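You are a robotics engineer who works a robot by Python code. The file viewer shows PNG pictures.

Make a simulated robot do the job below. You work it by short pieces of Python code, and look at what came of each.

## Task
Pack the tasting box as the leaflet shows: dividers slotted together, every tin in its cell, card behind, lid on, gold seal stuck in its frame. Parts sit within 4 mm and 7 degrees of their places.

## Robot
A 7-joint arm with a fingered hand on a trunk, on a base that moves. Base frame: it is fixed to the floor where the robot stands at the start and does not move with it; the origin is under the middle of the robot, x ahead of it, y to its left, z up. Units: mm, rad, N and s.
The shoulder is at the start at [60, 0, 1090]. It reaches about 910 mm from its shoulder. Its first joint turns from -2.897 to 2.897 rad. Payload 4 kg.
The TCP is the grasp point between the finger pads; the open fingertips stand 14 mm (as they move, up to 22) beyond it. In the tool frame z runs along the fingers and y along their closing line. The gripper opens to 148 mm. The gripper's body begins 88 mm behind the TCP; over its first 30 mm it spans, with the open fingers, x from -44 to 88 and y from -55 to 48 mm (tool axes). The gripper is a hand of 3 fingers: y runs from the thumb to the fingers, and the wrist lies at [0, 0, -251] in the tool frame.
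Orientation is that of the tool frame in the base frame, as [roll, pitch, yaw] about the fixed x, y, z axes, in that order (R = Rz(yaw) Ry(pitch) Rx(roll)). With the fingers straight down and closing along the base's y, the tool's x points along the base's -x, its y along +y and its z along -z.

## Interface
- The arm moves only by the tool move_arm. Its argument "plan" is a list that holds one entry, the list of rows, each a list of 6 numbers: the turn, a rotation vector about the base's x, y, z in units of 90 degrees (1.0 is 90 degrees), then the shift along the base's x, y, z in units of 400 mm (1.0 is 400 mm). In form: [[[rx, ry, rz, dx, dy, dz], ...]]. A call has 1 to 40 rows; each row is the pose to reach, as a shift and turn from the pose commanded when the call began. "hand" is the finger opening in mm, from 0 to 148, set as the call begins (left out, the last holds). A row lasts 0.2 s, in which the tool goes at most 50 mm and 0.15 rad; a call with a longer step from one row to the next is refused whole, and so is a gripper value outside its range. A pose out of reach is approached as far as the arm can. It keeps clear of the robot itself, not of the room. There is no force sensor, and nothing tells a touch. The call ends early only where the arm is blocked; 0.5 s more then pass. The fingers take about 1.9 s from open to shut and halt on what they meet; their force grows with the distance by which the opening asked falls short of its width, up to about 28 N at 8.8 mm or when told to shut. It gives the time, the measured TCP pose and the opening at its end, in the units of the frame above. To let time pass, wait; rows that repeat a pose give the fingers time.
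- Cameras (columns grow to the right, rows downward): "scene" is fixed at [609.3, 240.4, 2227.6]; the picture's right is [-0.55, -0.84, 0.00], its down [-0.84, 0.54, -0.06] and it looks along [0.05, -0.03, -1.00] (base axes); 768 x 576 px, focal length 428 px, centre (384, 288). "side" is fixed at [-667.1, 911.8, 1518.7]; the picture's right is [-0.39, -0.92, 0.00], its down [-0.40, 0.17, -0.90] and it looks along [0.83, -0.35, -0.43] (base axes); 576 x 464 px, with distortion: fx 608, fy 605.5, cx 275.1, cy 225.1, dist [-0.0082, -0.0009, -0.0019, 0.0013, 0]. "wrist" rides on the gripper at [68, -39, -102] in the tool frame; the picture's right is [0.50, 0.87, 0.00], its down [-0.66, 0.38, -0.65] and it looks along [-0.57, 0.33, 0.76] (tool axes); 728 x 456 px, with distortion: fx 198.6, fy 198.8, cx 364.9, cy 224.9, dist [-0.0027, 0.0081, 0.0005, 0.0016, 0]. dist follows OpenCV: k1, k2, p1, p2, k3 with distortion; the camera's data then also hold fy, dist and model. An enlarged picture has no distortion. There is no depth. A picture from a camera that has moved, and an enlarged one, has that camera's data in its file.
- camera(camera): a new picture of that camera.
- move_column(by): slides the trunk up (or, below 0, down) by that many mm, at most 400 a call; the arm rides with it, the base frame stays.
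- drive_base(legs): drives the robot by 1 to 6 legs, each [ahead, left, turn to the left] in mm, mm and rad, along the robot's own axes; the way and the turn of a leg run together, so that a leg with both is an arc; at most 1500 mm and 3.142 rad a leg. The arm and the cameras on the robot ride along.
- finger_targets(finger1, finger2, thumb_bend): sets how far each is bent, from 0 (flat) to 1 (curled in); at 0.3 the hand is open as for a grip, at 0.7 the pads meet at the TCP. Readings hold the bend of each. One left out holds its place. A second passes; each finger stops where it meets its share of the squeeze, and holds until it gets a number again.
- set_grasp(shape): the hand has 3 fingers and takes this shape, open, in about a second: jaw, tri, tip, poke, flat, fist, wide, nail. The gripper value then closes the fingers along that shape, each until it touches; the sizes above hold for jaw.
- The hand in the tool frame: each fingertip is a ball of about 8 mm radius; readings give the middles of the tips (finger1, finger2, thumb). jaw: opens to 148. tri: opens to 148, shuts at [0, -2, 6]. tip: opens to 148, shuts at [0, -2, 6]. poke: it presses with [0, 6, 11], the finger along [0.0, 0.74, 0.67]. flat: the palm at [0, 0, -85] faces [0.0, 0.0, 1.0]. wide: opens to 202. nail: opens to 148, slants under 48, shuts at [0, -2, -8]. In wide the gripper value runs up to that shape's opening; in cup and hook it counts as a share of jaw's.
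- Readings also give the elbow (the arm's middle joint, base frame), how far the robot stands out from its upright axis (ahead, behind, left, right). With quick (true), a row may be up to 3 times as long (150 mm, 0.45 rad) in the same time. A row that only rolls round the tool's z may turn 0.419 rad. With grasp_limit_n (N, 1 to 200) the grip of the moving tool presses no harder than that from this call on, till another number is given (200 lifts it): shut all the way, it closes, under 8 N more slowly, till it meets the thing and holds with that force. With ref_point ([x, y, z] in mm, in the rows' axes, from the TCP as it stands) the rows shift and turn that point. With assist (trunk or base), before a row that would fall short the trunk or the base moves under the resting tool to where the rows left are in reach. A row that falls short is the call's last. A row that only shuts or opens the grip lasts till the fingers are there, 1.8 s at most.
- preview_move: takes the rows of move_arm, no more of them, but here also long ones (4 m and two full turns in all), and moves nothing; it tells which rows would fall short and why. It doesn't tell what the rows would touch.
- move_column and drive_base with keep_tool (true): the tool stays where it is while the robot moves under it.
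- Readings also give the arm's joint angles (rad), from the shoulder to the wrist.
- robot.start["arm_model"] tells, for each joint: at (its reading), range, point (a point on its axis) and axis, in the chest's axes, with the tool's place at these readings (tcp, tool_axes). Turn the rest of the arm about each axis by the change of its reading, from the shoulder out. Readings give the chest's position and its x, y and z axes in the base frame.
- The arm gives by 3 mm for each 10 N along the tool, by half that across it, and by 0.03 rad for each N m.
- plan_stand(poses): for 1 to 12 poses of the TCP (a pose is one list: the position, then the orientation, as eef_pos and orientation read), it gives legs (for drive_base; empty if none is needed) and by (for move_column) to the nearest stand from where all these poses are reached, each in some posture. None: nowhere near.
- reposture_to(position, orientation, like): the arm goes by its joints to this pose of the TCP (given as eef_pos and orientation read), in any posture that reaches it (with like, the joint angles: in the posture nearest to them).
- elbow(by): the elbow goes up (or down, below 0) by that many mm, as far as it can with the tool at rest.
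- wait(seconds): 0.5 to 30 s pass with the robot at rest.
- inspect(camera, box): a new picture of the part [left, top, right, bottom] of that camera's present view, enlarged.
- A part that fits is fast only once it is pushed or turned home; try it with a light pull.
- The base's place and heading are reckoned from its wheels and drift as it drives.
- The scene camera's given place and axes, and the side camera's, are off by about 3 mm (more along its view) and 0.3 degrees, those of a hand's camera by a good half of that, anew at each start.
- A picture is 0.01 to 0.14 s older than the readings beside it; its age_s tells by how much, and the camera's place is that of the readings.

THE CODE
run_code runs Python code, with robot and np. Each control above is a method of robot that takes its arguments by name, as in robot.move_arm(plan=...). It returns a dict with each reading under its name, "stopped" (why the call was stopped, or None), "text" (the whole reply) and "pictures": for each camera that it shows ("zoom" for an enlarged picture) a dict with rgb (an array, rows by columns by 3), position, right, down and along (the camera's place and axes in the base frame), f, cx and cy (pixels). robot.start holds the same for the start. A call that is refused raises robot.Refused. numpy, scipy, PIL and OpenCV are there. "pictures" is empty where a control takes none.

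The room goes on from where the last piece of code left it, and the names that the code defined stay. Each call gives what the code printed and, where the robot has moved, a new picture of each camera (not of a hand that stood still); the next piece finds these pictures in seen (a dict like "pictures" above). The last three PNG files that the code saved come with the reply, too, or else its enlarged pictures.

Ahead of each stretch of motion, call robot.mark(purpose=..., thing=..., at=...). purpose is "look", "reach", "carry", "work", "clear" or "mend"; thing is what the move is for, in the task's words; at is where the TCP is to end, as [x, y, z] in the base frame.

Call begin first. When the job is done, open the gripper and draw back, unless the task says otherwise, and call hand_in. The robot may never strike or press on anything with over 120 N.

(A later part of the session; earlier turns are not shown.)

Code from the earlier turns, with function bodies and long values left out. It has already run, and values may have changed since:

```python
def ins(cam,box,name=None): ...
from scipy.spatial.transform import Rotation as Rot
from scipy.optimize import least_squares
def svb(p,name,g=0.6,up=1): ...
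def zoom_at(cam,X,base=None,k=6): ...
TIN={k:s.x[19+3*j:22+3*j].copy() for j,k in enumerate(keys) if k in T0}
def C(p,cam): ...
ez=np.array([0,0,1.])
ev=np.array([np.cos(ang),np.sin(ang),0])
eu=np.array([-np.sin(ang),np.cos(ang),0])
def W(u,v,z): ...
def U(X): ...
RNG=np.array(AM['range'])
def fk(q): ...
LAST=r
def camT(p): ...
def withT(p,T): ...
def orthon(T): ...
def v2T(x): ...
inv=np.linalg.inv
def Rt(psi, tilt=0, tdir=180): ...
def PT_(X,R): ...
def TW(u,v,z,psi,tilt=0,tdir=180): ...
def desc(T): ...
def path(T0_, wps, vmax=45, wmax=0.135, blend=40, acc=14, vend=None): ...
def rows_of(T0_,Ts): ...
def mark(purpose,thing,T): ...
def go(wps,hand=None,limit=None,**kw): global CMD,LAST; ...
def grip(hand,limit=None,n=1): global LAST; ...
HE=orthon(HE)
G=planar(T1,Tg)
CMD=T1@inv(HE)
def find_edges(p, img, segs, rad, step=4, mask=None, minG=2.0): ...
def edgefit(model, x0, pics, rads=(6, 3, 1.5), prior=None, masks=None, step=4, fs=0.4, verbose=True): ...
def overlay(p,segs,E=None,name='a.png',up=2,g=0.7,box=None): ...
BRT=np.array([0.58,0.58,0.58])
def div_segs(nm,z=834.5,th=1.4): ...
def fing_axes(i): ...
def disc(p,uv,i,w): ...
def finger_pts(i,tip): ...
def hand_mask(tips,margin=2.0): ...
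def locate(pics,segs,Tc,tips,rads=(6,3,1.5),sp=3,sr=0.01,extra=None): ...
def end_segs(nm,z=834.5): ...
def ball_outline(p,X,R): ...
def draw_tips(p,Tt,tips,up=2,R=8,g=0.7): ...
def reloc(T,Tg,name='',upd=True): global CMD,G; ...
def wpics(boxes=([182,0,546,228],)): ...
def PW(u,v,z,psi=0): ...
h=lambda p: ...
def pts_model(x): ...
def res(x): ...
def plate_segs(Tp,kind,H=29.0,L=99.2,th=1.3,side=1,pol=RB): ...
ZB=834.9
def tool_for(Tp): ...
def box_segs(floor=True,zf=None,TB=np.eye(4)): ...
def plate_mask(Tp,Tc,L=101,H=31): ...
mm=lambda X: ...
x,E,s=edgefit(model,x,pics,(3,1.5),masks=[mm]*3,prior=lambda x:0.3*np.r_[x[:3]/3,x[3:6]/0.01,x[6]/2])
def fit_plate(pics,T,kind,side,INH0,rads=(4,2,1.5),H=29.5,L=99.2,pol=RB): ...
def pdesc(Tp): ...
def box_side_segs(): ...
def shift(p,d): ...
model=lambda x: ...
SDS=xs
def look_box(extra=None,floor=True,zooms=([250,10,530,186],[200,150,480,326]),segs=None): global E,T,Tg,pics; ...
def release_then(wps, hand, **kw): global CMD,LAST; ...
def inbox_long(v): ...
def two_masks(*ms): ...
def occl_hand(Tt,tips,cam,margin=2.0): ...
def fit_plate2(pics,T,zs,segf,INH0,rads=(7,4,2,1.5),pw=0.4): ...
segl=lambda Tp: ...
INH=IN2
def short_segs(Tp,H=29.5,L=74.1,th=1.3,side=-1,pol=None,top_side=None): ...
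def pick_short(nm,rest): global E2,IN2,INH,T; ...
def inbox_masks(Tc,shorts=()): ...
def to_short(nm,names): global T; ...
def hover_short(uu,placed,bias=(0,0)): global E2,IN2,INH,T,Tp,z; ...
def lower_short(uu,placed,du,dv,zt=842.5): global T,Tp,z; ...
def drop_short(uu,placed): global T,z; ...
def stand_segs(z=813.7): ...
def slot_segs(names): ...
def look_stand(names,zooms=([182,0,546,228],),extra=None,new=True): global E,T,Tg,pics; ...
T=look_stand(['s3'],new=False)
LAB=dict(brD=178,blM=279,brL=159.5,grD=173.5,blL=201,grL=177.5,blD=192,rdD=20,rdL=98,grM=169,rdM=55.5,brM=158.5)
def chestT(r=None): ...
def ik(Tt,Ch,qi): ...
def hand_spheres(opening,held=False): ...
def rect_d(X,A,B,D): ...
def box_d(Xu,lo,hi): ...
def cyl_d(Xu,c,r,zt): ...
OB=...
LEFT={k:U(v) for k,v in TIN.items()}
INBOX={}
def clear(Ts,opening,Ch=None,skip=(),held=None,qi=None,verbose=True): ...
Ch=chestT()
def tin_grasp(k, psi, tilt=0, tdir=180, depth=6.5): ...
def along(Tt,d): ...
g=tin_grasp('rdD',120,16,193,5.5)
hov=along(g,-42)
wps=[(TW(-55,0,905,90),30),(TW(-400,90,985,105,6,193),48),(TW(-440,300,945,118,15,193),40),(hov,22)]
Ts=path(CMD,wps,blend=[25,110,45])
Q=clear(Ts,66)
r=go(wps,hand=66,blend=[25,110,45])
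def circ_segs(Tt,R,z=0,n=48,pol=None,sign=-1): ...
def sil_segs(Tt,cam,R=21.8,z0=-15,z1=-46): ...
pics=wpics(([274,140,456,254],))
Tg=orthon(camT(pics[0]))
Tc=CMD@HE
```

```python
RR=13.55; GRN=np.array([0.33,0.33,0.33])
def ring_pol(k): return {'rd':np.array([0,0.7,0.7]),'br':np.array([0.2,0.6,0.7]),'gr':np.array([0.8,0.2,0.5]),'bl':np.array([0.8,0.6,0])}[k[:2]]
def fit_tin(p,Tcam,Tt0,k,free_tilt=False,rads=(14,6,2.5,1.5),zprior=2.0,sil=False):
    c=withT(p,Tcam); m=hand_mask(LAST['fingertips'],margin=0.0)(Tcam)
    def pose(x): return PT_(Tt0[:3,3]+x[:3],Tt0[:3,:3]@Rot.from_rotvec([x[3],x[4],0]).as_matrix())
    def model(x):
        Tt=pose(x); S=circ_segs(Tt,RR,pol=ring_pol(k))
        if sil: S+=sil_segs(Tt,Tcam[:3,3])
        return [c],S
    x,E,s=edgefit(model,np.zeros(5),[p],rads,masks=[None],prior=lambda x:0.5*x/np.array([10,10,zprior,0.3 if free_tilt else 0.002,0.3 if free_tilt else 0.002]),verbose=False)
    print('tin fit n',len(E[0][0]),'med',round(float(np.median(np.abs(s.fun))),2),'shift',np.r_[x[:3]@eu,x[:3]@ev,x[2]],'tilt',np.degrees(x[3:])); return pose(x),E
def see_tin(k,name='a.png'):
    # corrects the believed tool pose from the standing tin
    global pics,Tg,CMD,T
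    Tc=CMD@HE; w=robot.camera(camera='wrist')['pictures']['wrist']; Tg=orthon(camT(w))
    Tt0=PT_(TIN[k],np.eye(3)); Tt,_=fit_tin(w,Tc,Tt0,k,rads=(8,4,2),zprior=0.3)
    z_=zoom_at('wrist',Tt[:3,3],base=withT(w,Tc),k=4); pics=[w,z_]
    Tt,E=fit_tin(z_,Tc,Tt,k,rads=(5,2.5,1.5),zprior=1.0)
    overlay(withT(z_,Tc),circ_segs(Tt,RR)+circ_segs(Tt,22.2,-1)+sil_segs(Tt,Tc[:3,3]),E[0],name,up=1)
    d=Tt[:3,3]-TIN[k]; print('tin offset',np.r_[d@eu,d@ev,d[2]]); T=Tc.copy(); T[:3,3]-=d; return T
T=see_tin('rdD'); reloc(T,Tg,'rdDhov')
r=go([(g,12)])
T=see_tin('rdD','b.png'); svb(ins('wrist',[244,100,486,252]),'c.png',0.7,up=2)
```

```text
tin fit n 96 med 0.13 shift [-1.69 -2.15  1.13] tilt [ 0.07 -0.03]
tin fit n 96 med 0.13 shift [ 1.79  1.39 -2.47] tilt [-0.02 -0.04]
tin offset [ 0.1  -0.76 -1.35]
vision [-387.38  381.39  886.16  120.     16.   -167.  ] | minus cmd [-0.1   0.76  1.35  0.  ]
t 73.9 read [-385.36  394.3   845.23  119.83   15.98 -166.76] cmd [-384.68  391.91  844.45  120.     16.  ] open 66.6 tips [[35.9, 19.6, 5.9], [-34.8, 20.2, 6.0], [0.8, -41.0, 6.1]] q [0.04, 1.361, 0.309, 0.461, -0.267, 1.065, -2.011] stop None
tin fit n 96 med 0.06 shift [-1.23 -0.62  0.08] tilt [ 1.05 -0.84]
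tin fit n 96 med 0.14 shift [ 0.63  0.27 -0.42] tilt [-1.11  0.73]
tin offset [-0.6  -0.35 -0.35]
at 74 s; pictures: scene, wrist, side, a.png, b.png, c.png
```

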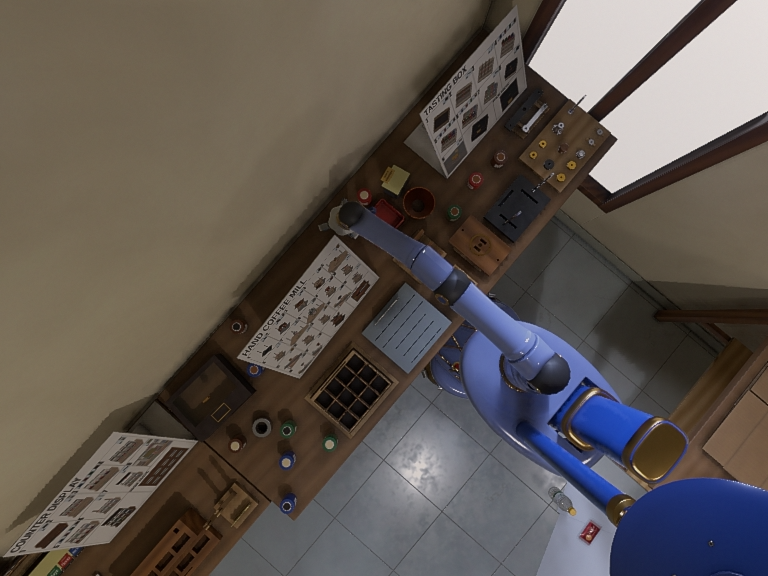

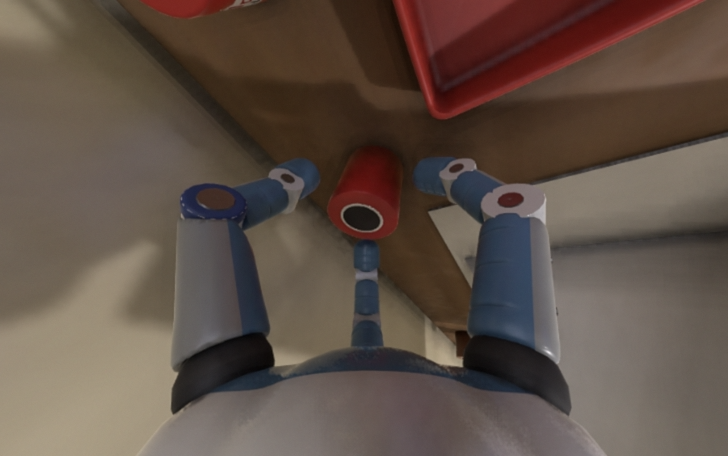

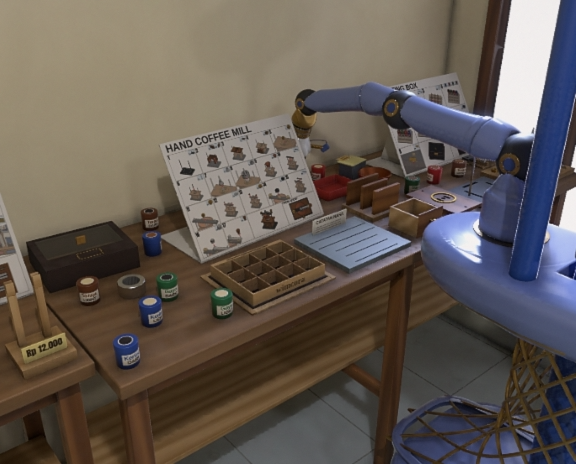

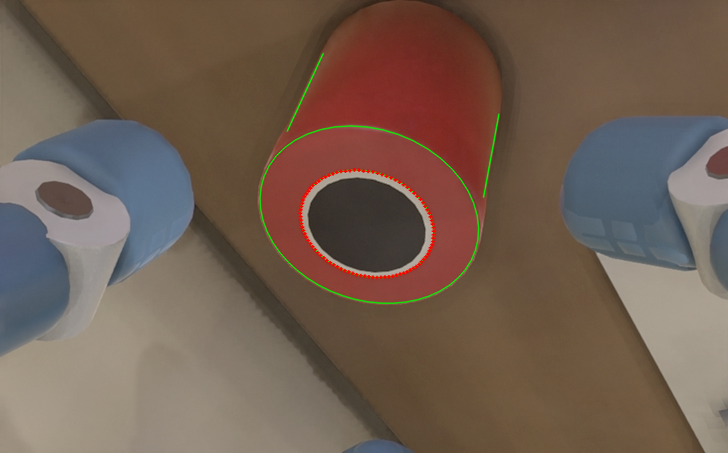

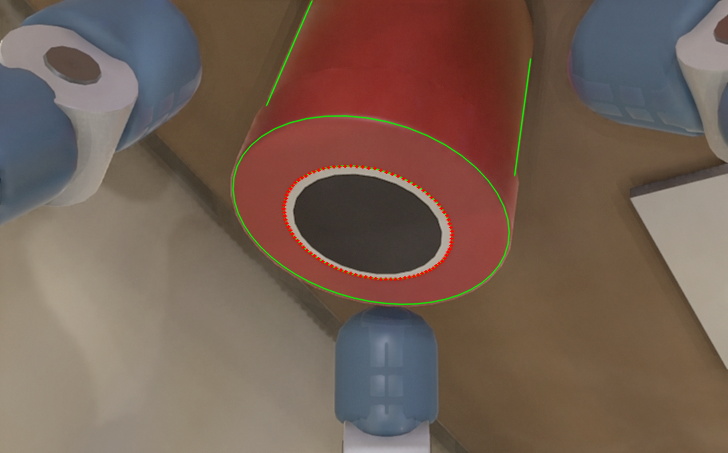

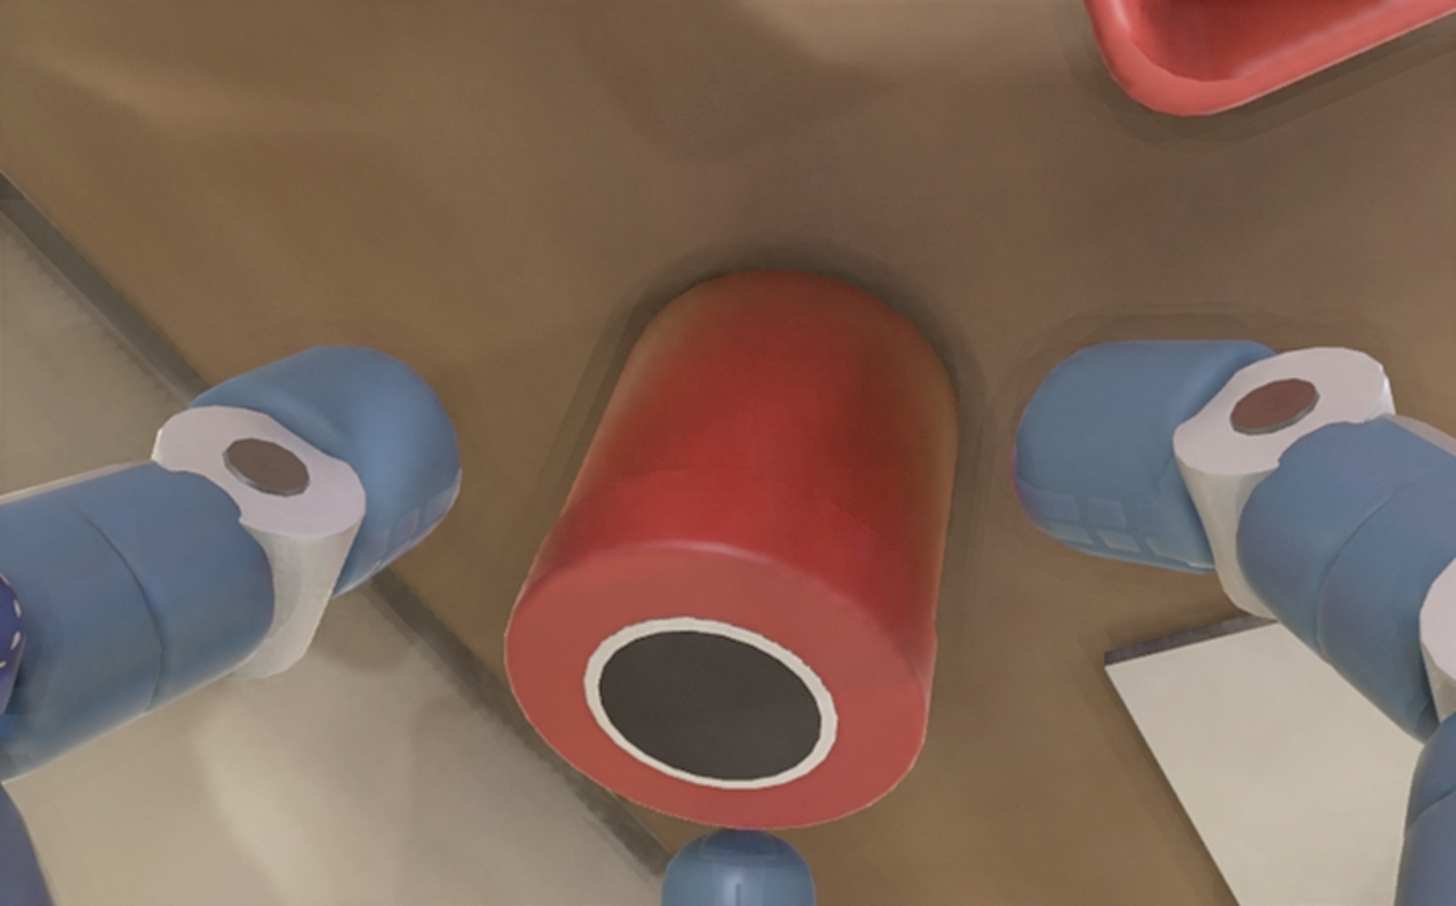

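```python
reloc(T,Tg,'rdDpre')
def tin_frame(k):
    a_=np.radians(LAB[k]); x=np.cos(a_)*ev+np.sin(a_)*eu; return PT_(TIN[k],np.c_[x,np.cross(ez,x),ez])
def tdesc(Tt):
    z_=Tt[:3,2]; return np.r_[U(Tt[:3,3]),np.degrees(np.arcsin(z_@eu)),np.degrees(np.arcsin(z_@ev)),np.degrees(np.arctan2(Tt[:3,0]@eu,Tt[:3,0]@ev))%360]
def tin_in_hand(k,name='a.png',sil=True,Tc=None):
    global INH
    Tc=CMD@HE if Tc is None else Tc; Tt0=Tc@inv(HE)@INH
    w=robot.camera(camera='wrist')['pictures']['wrist']
    Tt,_=fit_tin(w,Tc,Tt0,k,rads=(8,4,2),zprior=0.5)
    z_=zoom_at('wrist',Tt[:3,3]-10*Tt[:3,2],base=withT(w,Tc),k=4)
    Tt,E=fit_tin(z_,Tc,PT_(Tt[:3,3],Tt0[:3,:3]),k,rads=(8,4,2,1.5),zprior=2.0,free_tilt=True)
    overlay(withT(z_,Tc),circ_segs(Tt,RR)+circ_segs(Tt,22.2,-1)+circ_segs(Tt,21.0,-50)+sil_segs(Tt,Tc[:3,3]),E[0],name,up=2)
    INH=inv(Tc@inv(HE))@Tt; print('tin now',tdesc(Tt),'in hand',INH[:3,3],'axis',INH[:3,2]); return Tt
INH=inv(CMD)@tin_frame('rdD')
r=grip(30,limit=14)
mark('carry','red dark tin',W(-25.4,50.8,858))
up=CMD.copy(); up[:3,3]+=30*ez-5*ev
r=go([(up,12)])
Tt=tin_in_hand('rdD')
```

```text
vision [-384.08  392.26  844.79  120.     16.   -167.  ] | minus cmd [0.6  0.35 0.35 0.  ]
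t 75.3 read [-385.15  392.46  846.35  119.83   15.98 -166.76] cmd [-384.08  392.26  844.79  120.     16.  ] open 41.9 tips [[24.6, 14.1, 5.0], [-24.0, 14.4, 4.4], [0.3, -27.6, 5.4]] q [0.04, 1.36, 0.309, 0.463, -0.267, 1.063, -2.011] stop None
t 76.6 read [-385.89  387.69  874.55  119.82   16.09 -166.65] cmd [-384.08  387.26  874.79  120.     16.  ] open 41.9 tips [[23.3, 14.1, 4.5], [-24.0, 14.4, 4.4], [0.3, -27.6, 5.4]] q [0.052, 1.279, 0.311, 0.541, -0.264, 1.068, -1.998] stop None
tin fit n 96 med 0.04 shift [-0.63 -0.35  1.  ] tilt [ 0.87 -3.44]
tin fit n 96 med 0.12 shift [ 0.48  0.2  -0.35] tilt [ 0.51 -2.08]
tin now [-384.49  388.23  881.09   -1.19   -1.78   19.99] in hand [-2.27 -1.34 -5.82] axis [-0.23 -0.08 -0.97]
at 77 s; pictures: scene, wrist, side, a.png
```

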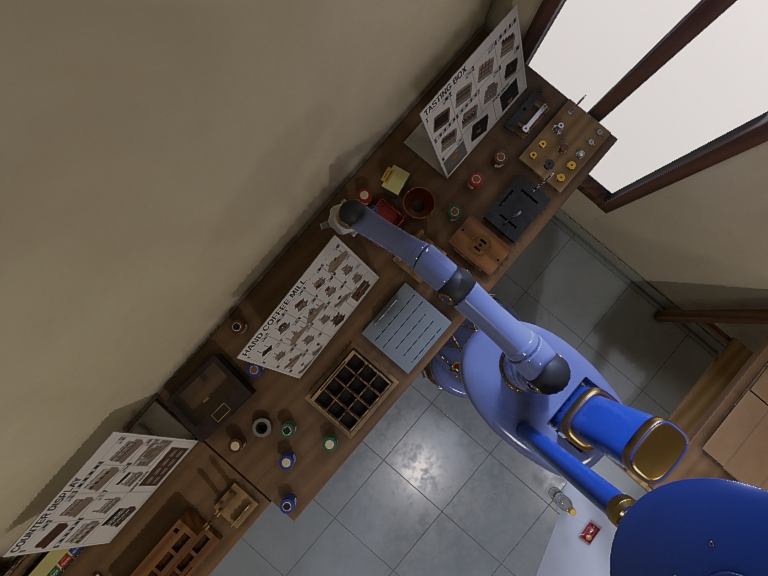

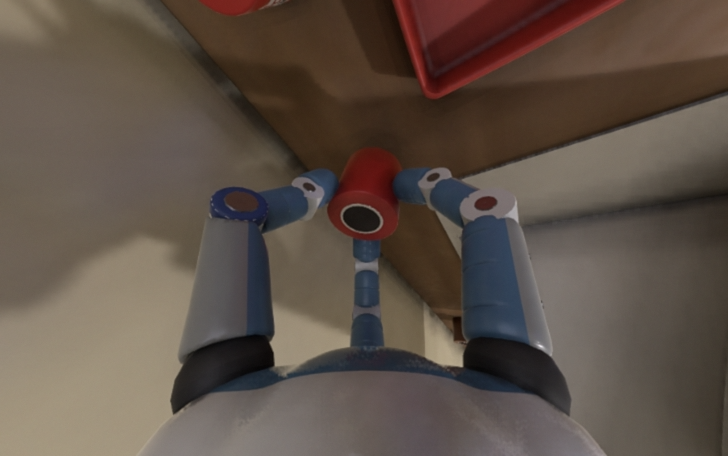

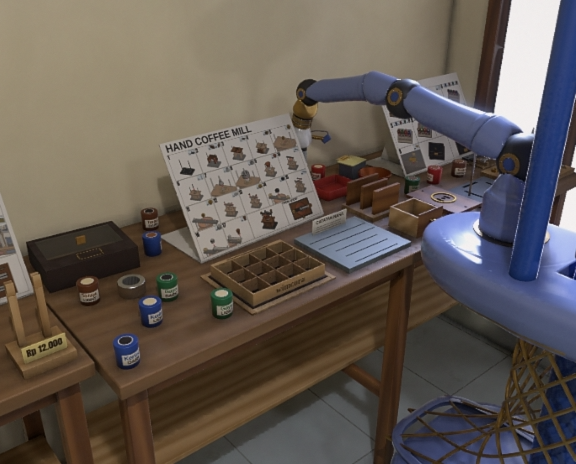

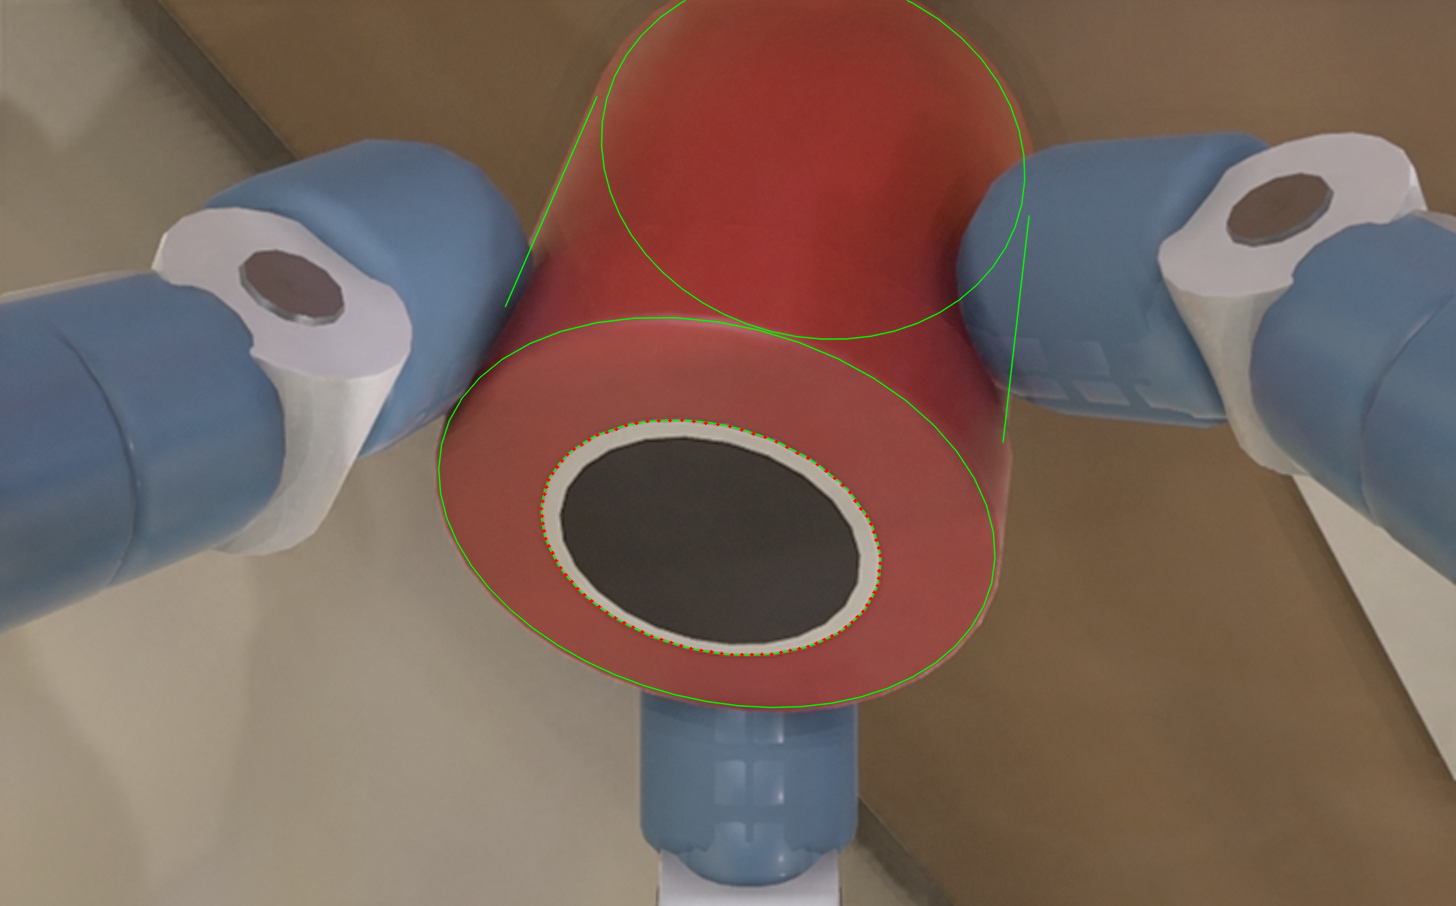

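```python
def setHE(p):
    global HE,INH,CMD
    new=HE.copy(); new[:3,3]=p; D_=new@inv(HE); INH=D_@INH; CMD=CMD@inv(D_); HE=new
setHE([66.5,-38.1,-102]); print(desc(CMD))
CELL={c+r_:(u_,v_) for c,u_ in dict(br=76.3,gr=25.6,rd=-25.2,bl=-76.0).items() for r_,v_ in dict(D=50.6,M=-0.2,L=-50.8).items()}
ZT=805.3+50.4
def TinP(u,v,z,lab=180):
    a_=np.radians(lab); x=np.cos(a_)*ev+np.sin(a_)*eu; return PT_(W(u,v,z),np.c_[x,np.cross(ez,x),ez])
def held_tin(): return np.array([np.r_[(INH@[0,0,z_,1])[:3],23.5] for z_ in (-15,-28)]+[np.r_[(INH@[14*np.cos(a_),14*np.sin(a_),-43,1])[:3],9] for a_ in np.arange(0,6.28,0.785)])
LEFT.pop('rdD',None)
cu,cv_=CELL['rdD']; hov=tool_for(TinP(cu,cv_,ZB+50.4+7)); abv=hov.copy(); abv[2,3]+=22
print(desc(hov))
wps=[(TW(-432,310,950,116,15,193),35),(TW(-400,100,985,70,5,193),48),(TW(-200,45,945,-10,6,0),48),(abv,45),(hov,15)]
Ts=path(CMD,wps,blend=[40,90,90,18],wmax=0.145); print(len(Ts)); Q=clear(Ts,42,held=held_tin()); print(Q[-1])
```

```text
[-385.04  387.02  874.66  120.     16.   -167.  ]
[-25.05  52.16 885.93 -79.89  14.02 -10.01]
30
ik err 0.0 q4 min 0.64 q7 -2.11 2.02 [((5.3, 29, 79), 'box'), ((22.3, 1, 83), 'tray'), ((28.7, 0, 71), 'mill leaflet')]
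[-0.71  0.93  0.    1.17  0.2   1.2   2.01]
at 77 s; pictures: none, as the robot has not moved
```

```python
def grid_segs():
    S=[]
    for v_ in (24.9,-25.3):
        for a_,b_ in ((-95,-56),(-46,-5),(5,46),(56,95)): S+=[(W(a_,v_+1.3,834.6),W(b_,v_+1.3,834.6),(-ev,BRT)),(W(a_,v_-1.3,834.6),W(b_,v_-1.3,834.6),(ev,BRT))]
    for u_ in (50.9,0.2,-50.6):
        for a_,b_ in ((-72,-30),(-20,20),(30,72)): S+=[(W(u_+1.3,a_,834.6),W(u_+1.3,b_,834.6),(-eu,BRT)),(W(u_-1.3,a_,834.6),W(u_-1.3,b_,834.6),(eu,BRT))]
    return S
def cyl_mask(Tt,Tc,R=24.5,H=52):
    Ti=inv(Tt); o=(Ti@Tc)[:3,3]
    def m(X):
        x=(Ti@np.r_[X,1])[:3]; p=o+np.linspace(0,1,80)[:,None]*(x-o)
        return bool(np.any((np.hypot(p[:,0],p[:,1])<R)&(p[:,2]<1.5)&(p[:,2]>-H)))
    return m
def see_box(held=True,name='b.png',zooms=([182,20,546,248],)):
    global pics,Tg,T,E
    pics=wpics(zooms); Tg=orthon(camT(pics[0])); Tc=CMD@HE
    ms=[hand_mask(LAST['fingertips'])(Tc)]+[cyl_mask(TinP(c[0],c[1],ZT),Tc) for c in INBOX.values()]
    if held: ms.append(cyl_mask(CMD@INH,Tc))
    mm=two_masks(*ms); rim=box_segs(False); sg=rim+grid_segs()
    pr=lambda x:0.3*np.r_[x[:3]/3,x[3:6]/0.01]
    x,E,s=edgefit(lambda x:([withT(pics[0],Tc@v2T(x))],sg),np.zeros(6),pics[:1],(7,4,2.5),masks=[mm],prior=pr,verbose=False)
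    x,E,s=edgefit(lambda x:([withT(p,Tc@v2T(x)) for p in pics],sg),x,pics,(2.5,1.5),masks=[mm]*len(pics),prior=pr)
    T=Tc@v2T(x); print('tool',desc(T@inv(HE)),'minus cmd',desc(T@inv(HE))[:4]-desc(CMD)[:4])
    overlay(withT(pics[0],T),sg,E[0],name,box=(150,0,600,330),up=3); return T
r=go(wps,blend=[40,90,90,18],wmax=0.145)
T=see_box(); Tt=tin_in_hand('rdD',Tc=T); print('bottom',U((Tt@[0,0,-50.4,1])[:3]))
def side_tin(Tt,name='c.png'):
    z=shift(C(zoom_at('side',Tt[:3,3]-[0,0,20]),'side'),SDS)
    lab=[(Tt@np.r_[21.8*np.cos(a_),21.8*np.sin(a_),z_,1])[:3] for a_ in np.radians([-61.5,0,61.5]) for z_ in (-18,-40)]
    overlay(z,circ_segs(Tt,22.2,-1)+circ_segs(Tt,21.5,-50)+sil_segs(Tt,z['position'])+[(lab[i],lab[i+1]) for i in (0,2,4)],None,name,box=(130,80,450,380),up=3); return z
z=side_tin(Tt)
```

```text
Traceback (most recent call last):
  File "code72", line 26, in <module>
    r=go(wps,blend=[40,90,90,18],wmax=0.145)
  File "code24", line 61, in go
    r=robot.move_arm(**a); LAST=r; CMD=part[-1]
Refused: row 7 steps farther than a row can; nothing moved
at 77 s; pictures: scene, wrist, side
```

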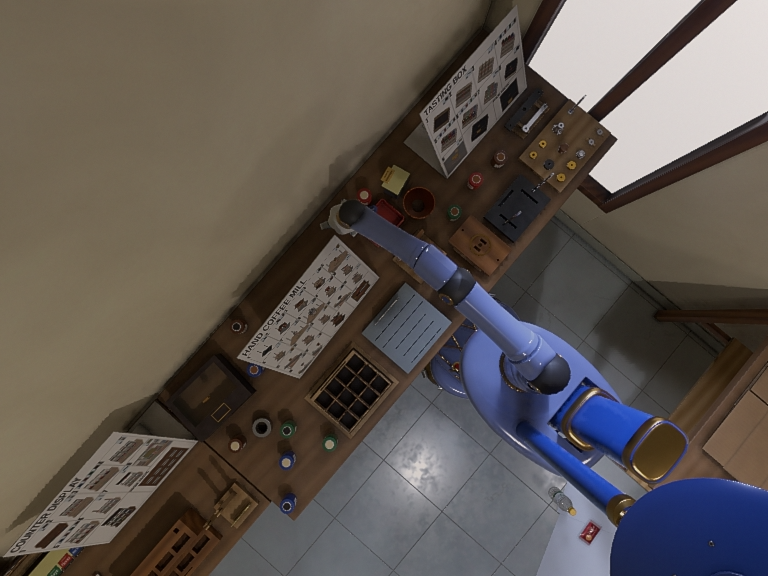

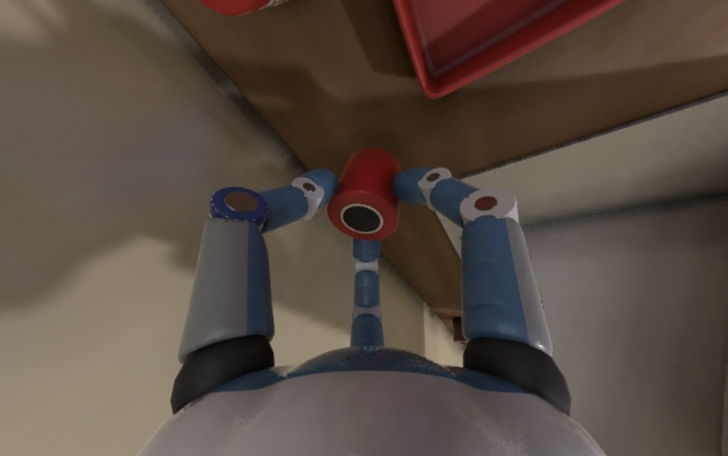

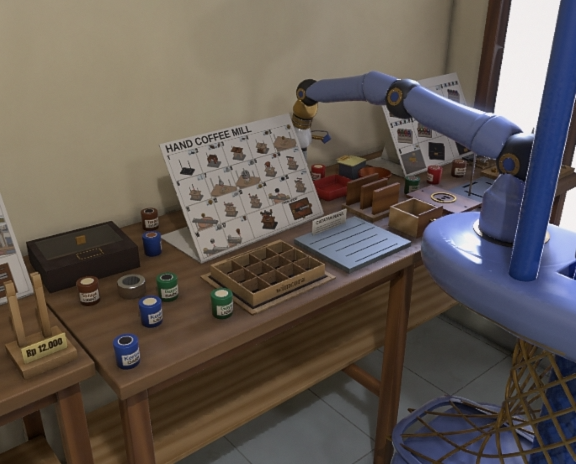

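```python
def rows_of(T0_,Ts):
    Gi=G[:3,:3].T; out=[]; pv=np.zeros(3)
    for T_ in Ts:
        rv=Rot.from_matrix(T_[:3,:3]@T0_[:3,:3].T).as_rotvec(); n=np.linalg.norm(rv)
        if n>1e-6:
            alt=rv*(n-2*np.pi)/n
            if np.linalg.norm(alt-pv)<np.linalg.norm(rv-pv): rv=alt
        pv=rv; out.append([float(x) for x in np.r_[Gi@rv/(np.pi/2),Gi@(T_[:3,3]-T0_[:3,3])/400]])
    return out
def side_tin(Tt,name='c.png'):
    z=shift(C(zoom_at('side',Tt[:3,3]-[0,0,20]),'side'),SDS)
    lab=[(Tt@np.r_[21.8*np.cos(a_),21.8*np.sin(a_),z_,1])[:3] for a_ in np.radians([-61.5,0,61.5]) for z_ in (-18,-40)]
    overlay(z,circ_segs(Tt,22.2,-1)+circ_segs(Tt,21.5,-50)+sil_segs(Tt,z['position'])+[(lab[i],lab[i+1]) for i in (0,2,4)],None,name,box=(130,80,450,380),up=3); return z
r=go(wps,blend=[40,90,90,18])
T=see_box(); Tt=tin_in_hand('rdD',Tc=T); print('bottom',U((Tt@[0,0,-50.4,1])[:3]))
z=side_tin(Tt)
```

```text
t 83.3 read [-26.2   52.56 886.25 -80.02  14.11  -9.48] cmd [-25.05  52.16 885.93 -79.89  14.02] open 41.7 tips [[23.5, 13.2, 6.5], [-24.3, 12.7, 4.6], [0.3, -27.6, 5.4]] q [-0.808, 0.942, -0.183, 1.169, 0.354, 1.229, 1.93] stop None
edgefit n [393, 373] med 0.263
tool [-22.    49.84 883.95 -80.02  14.21  -8.36] minus cmd [ 3.05 -2.31 -1.98 -0.13]
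tin fit n 96 med 0.05 shift [0.8  0.45 0.46] tilt [-0.01 -2.16]
tin fit n 96 med 0.12 shift [-0.47 -0.45 -0.49] tilt [-0.55 -1.05]
tin now [-21.77  48.31 890.29  -0.16   1.3  179.92] in hand [-2.9  -0.97 -5.77] axis [-0.21 -0.07 -0.97]
bottom [-21.63  47.16 839.9 ]
at 83 s; pictures: scene, wrist, side, b.png, a.png, c.png
```

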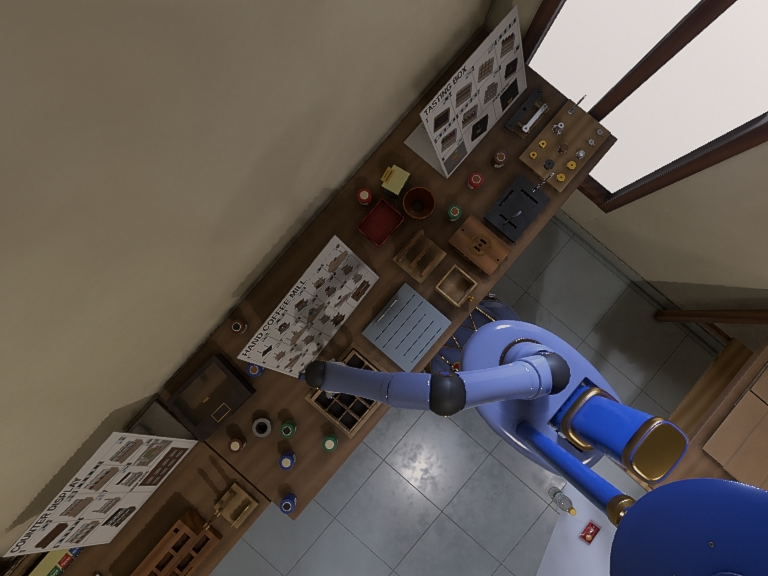

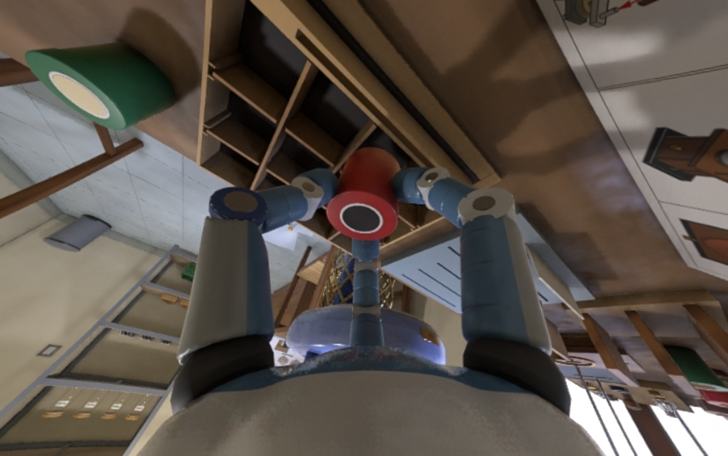

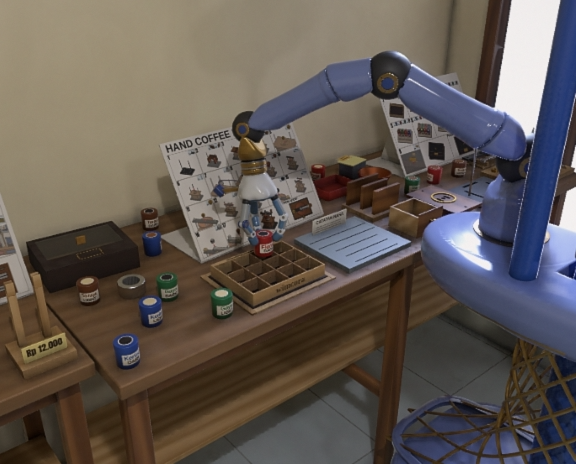

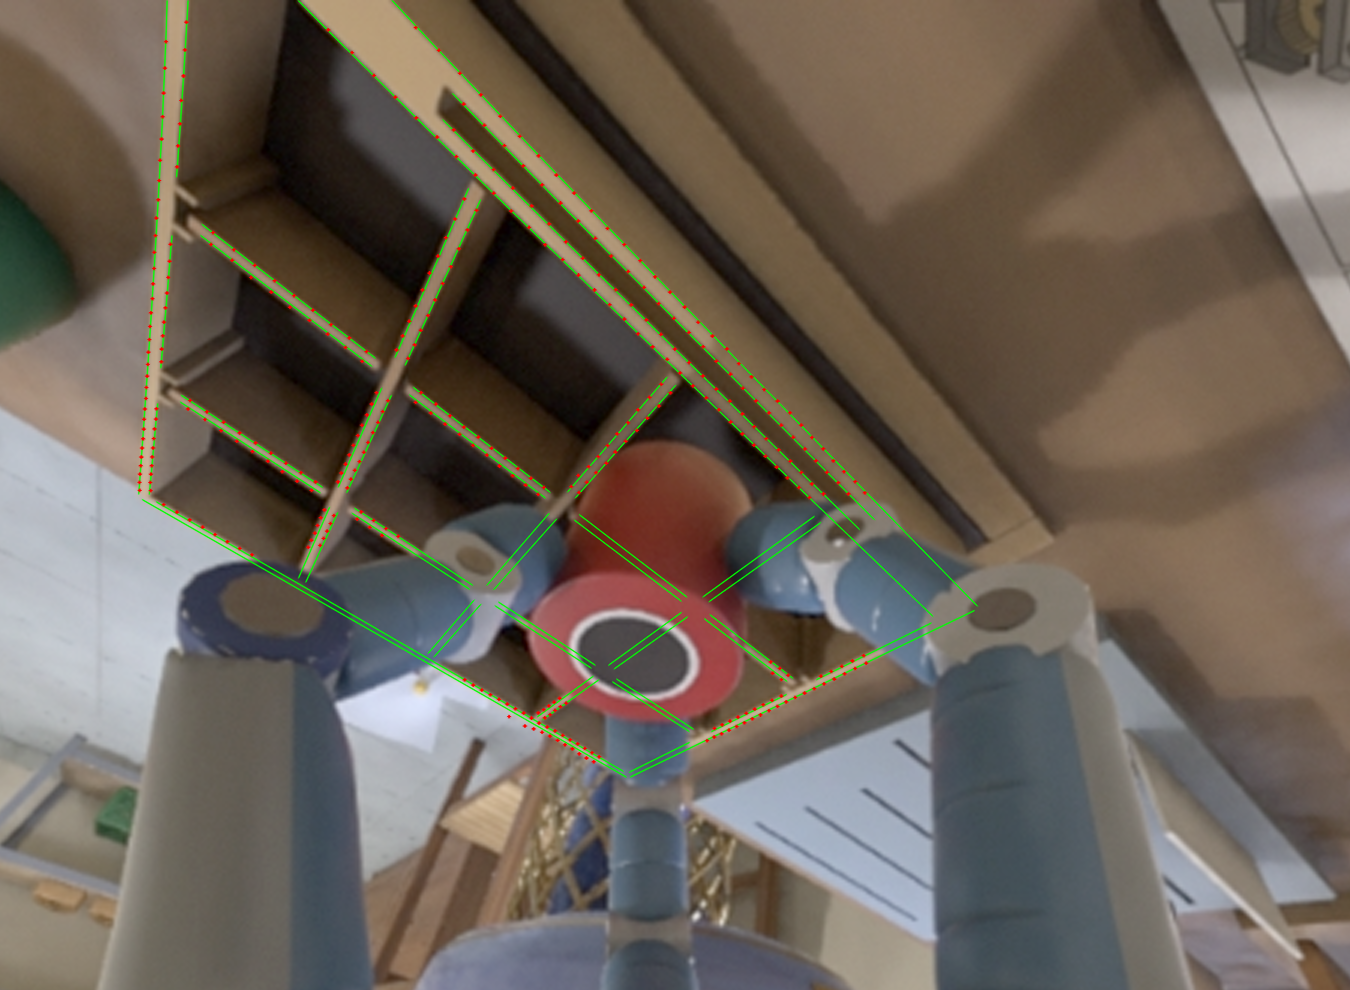

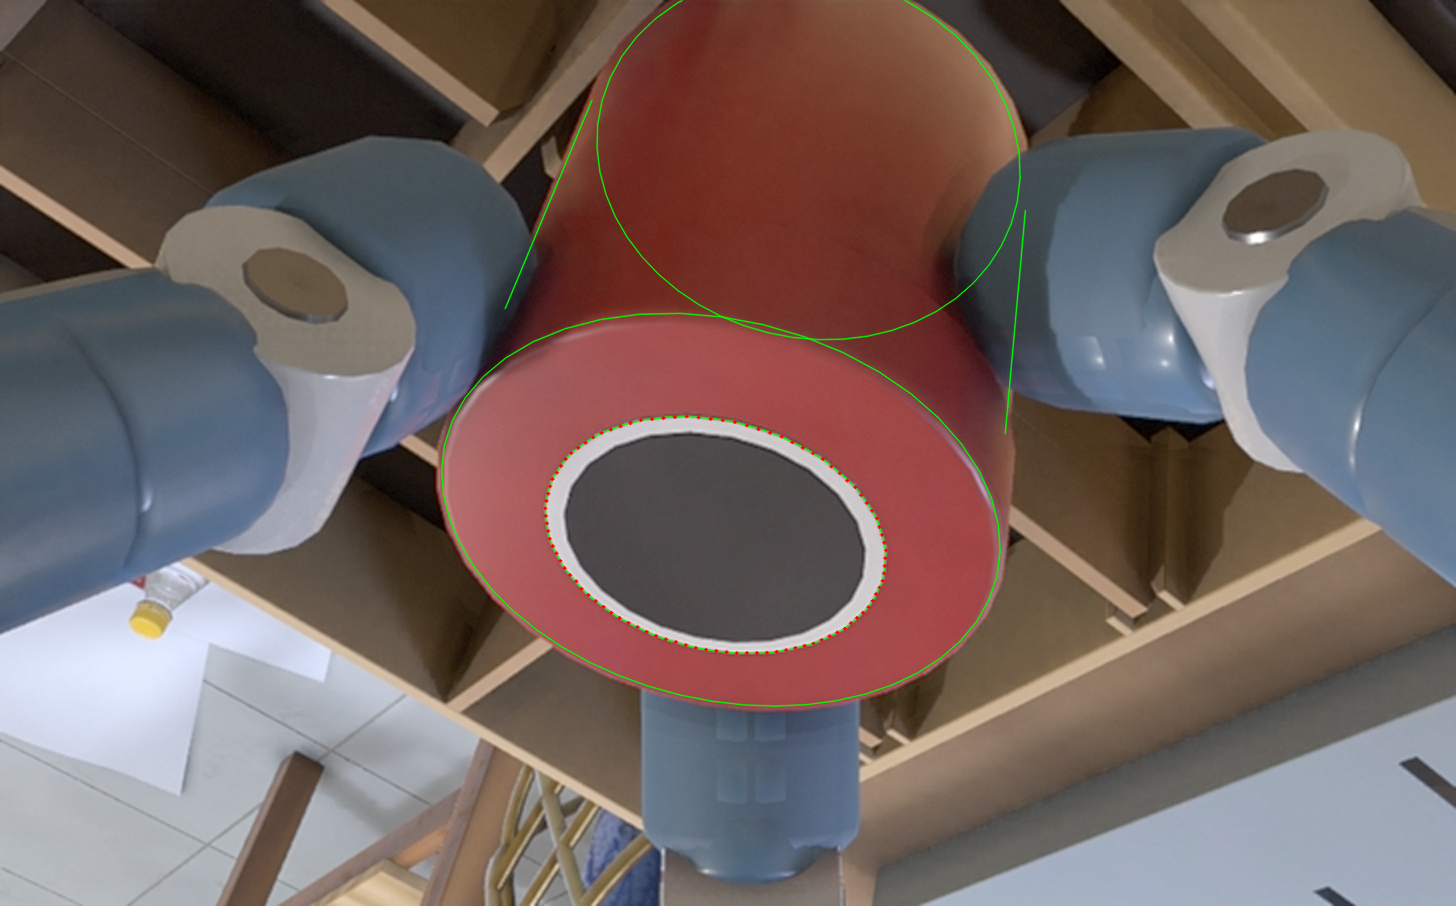

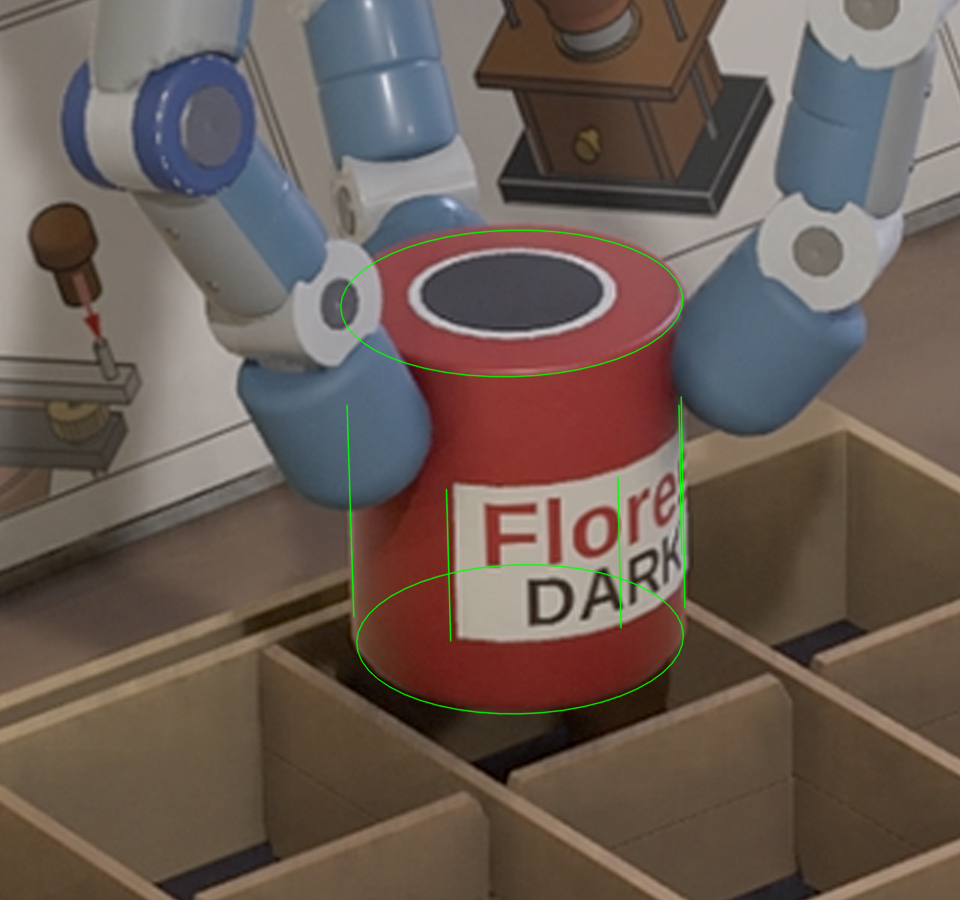

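```python
reloc(T,Tg,'rdDcell')
def low_z(Tt,tips=None):
    tips=np.array(LAST['fingertips'] if tips is None else tips); return (tips@Tt[:3,:3].T+Tt[:3,3])[:,2]
t=tool_for(TinP(cu,cv_,ZT,178)); print(low_z(t)); lift=max(0,ZB+11.5-low_z(t).min()); print('lift',lift)
t0=tool_for(TinP(cu,cv_,ZB+50.4+3,178)); t=tool_for(TinP(cu,cv_,ZT+lift,178))
r=go([(t0,6),(t,8)],blend=2)
T=see_box(); Tt=tin_in_hand('rdD',Tc=T); z=side_tin(Tt)
```

```text
vision [-22.    49.84 883.95 -80.02  14.21  -8.36] | minus cmd [ 3.05 -2.31 -1.98 -0.13]
[837.15 849.16 846.02]
lift 9.252180180449955
t 84.8 read [-29.21  50.7  856.57 -81.71  12.92 -11.51] cmd [-25.5   52.27 858.65 -81.94  12.9 ] open 42.3 tips [[23.5, 13.2, 6.5], [-24.3, 12.7, 4.6], [0.3, -27.6, 5.4]] q [-0.813, 0.962, -0.188, 1.215, 0.363, 1.147, 1.939] stop None
edgefit n [369, 228] med 0.343
tool [-26.22  51.94 857.92 -81.72  12.78 -10.43] minus cmd [-0.72 -0.33 -0.73  0.22]
tin fit n 96 med 0.04 shift [0.39 0.44 0.67] tilt [ 0.   -1.29]
tin fit n 96 med 0.11 shift [-0.45 -0.51 -0.53] tilt [-0.46 -0.18]
tin now [-25.99  50.19 864.36  -0.49   0.04 178.21] in hand [-3.01 -0.93 -5.9 ] axis [-0.21 -0.06 -0.98]
at 85 s; pictures: scene, wrist, side, b.png, a.png, c.png
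```

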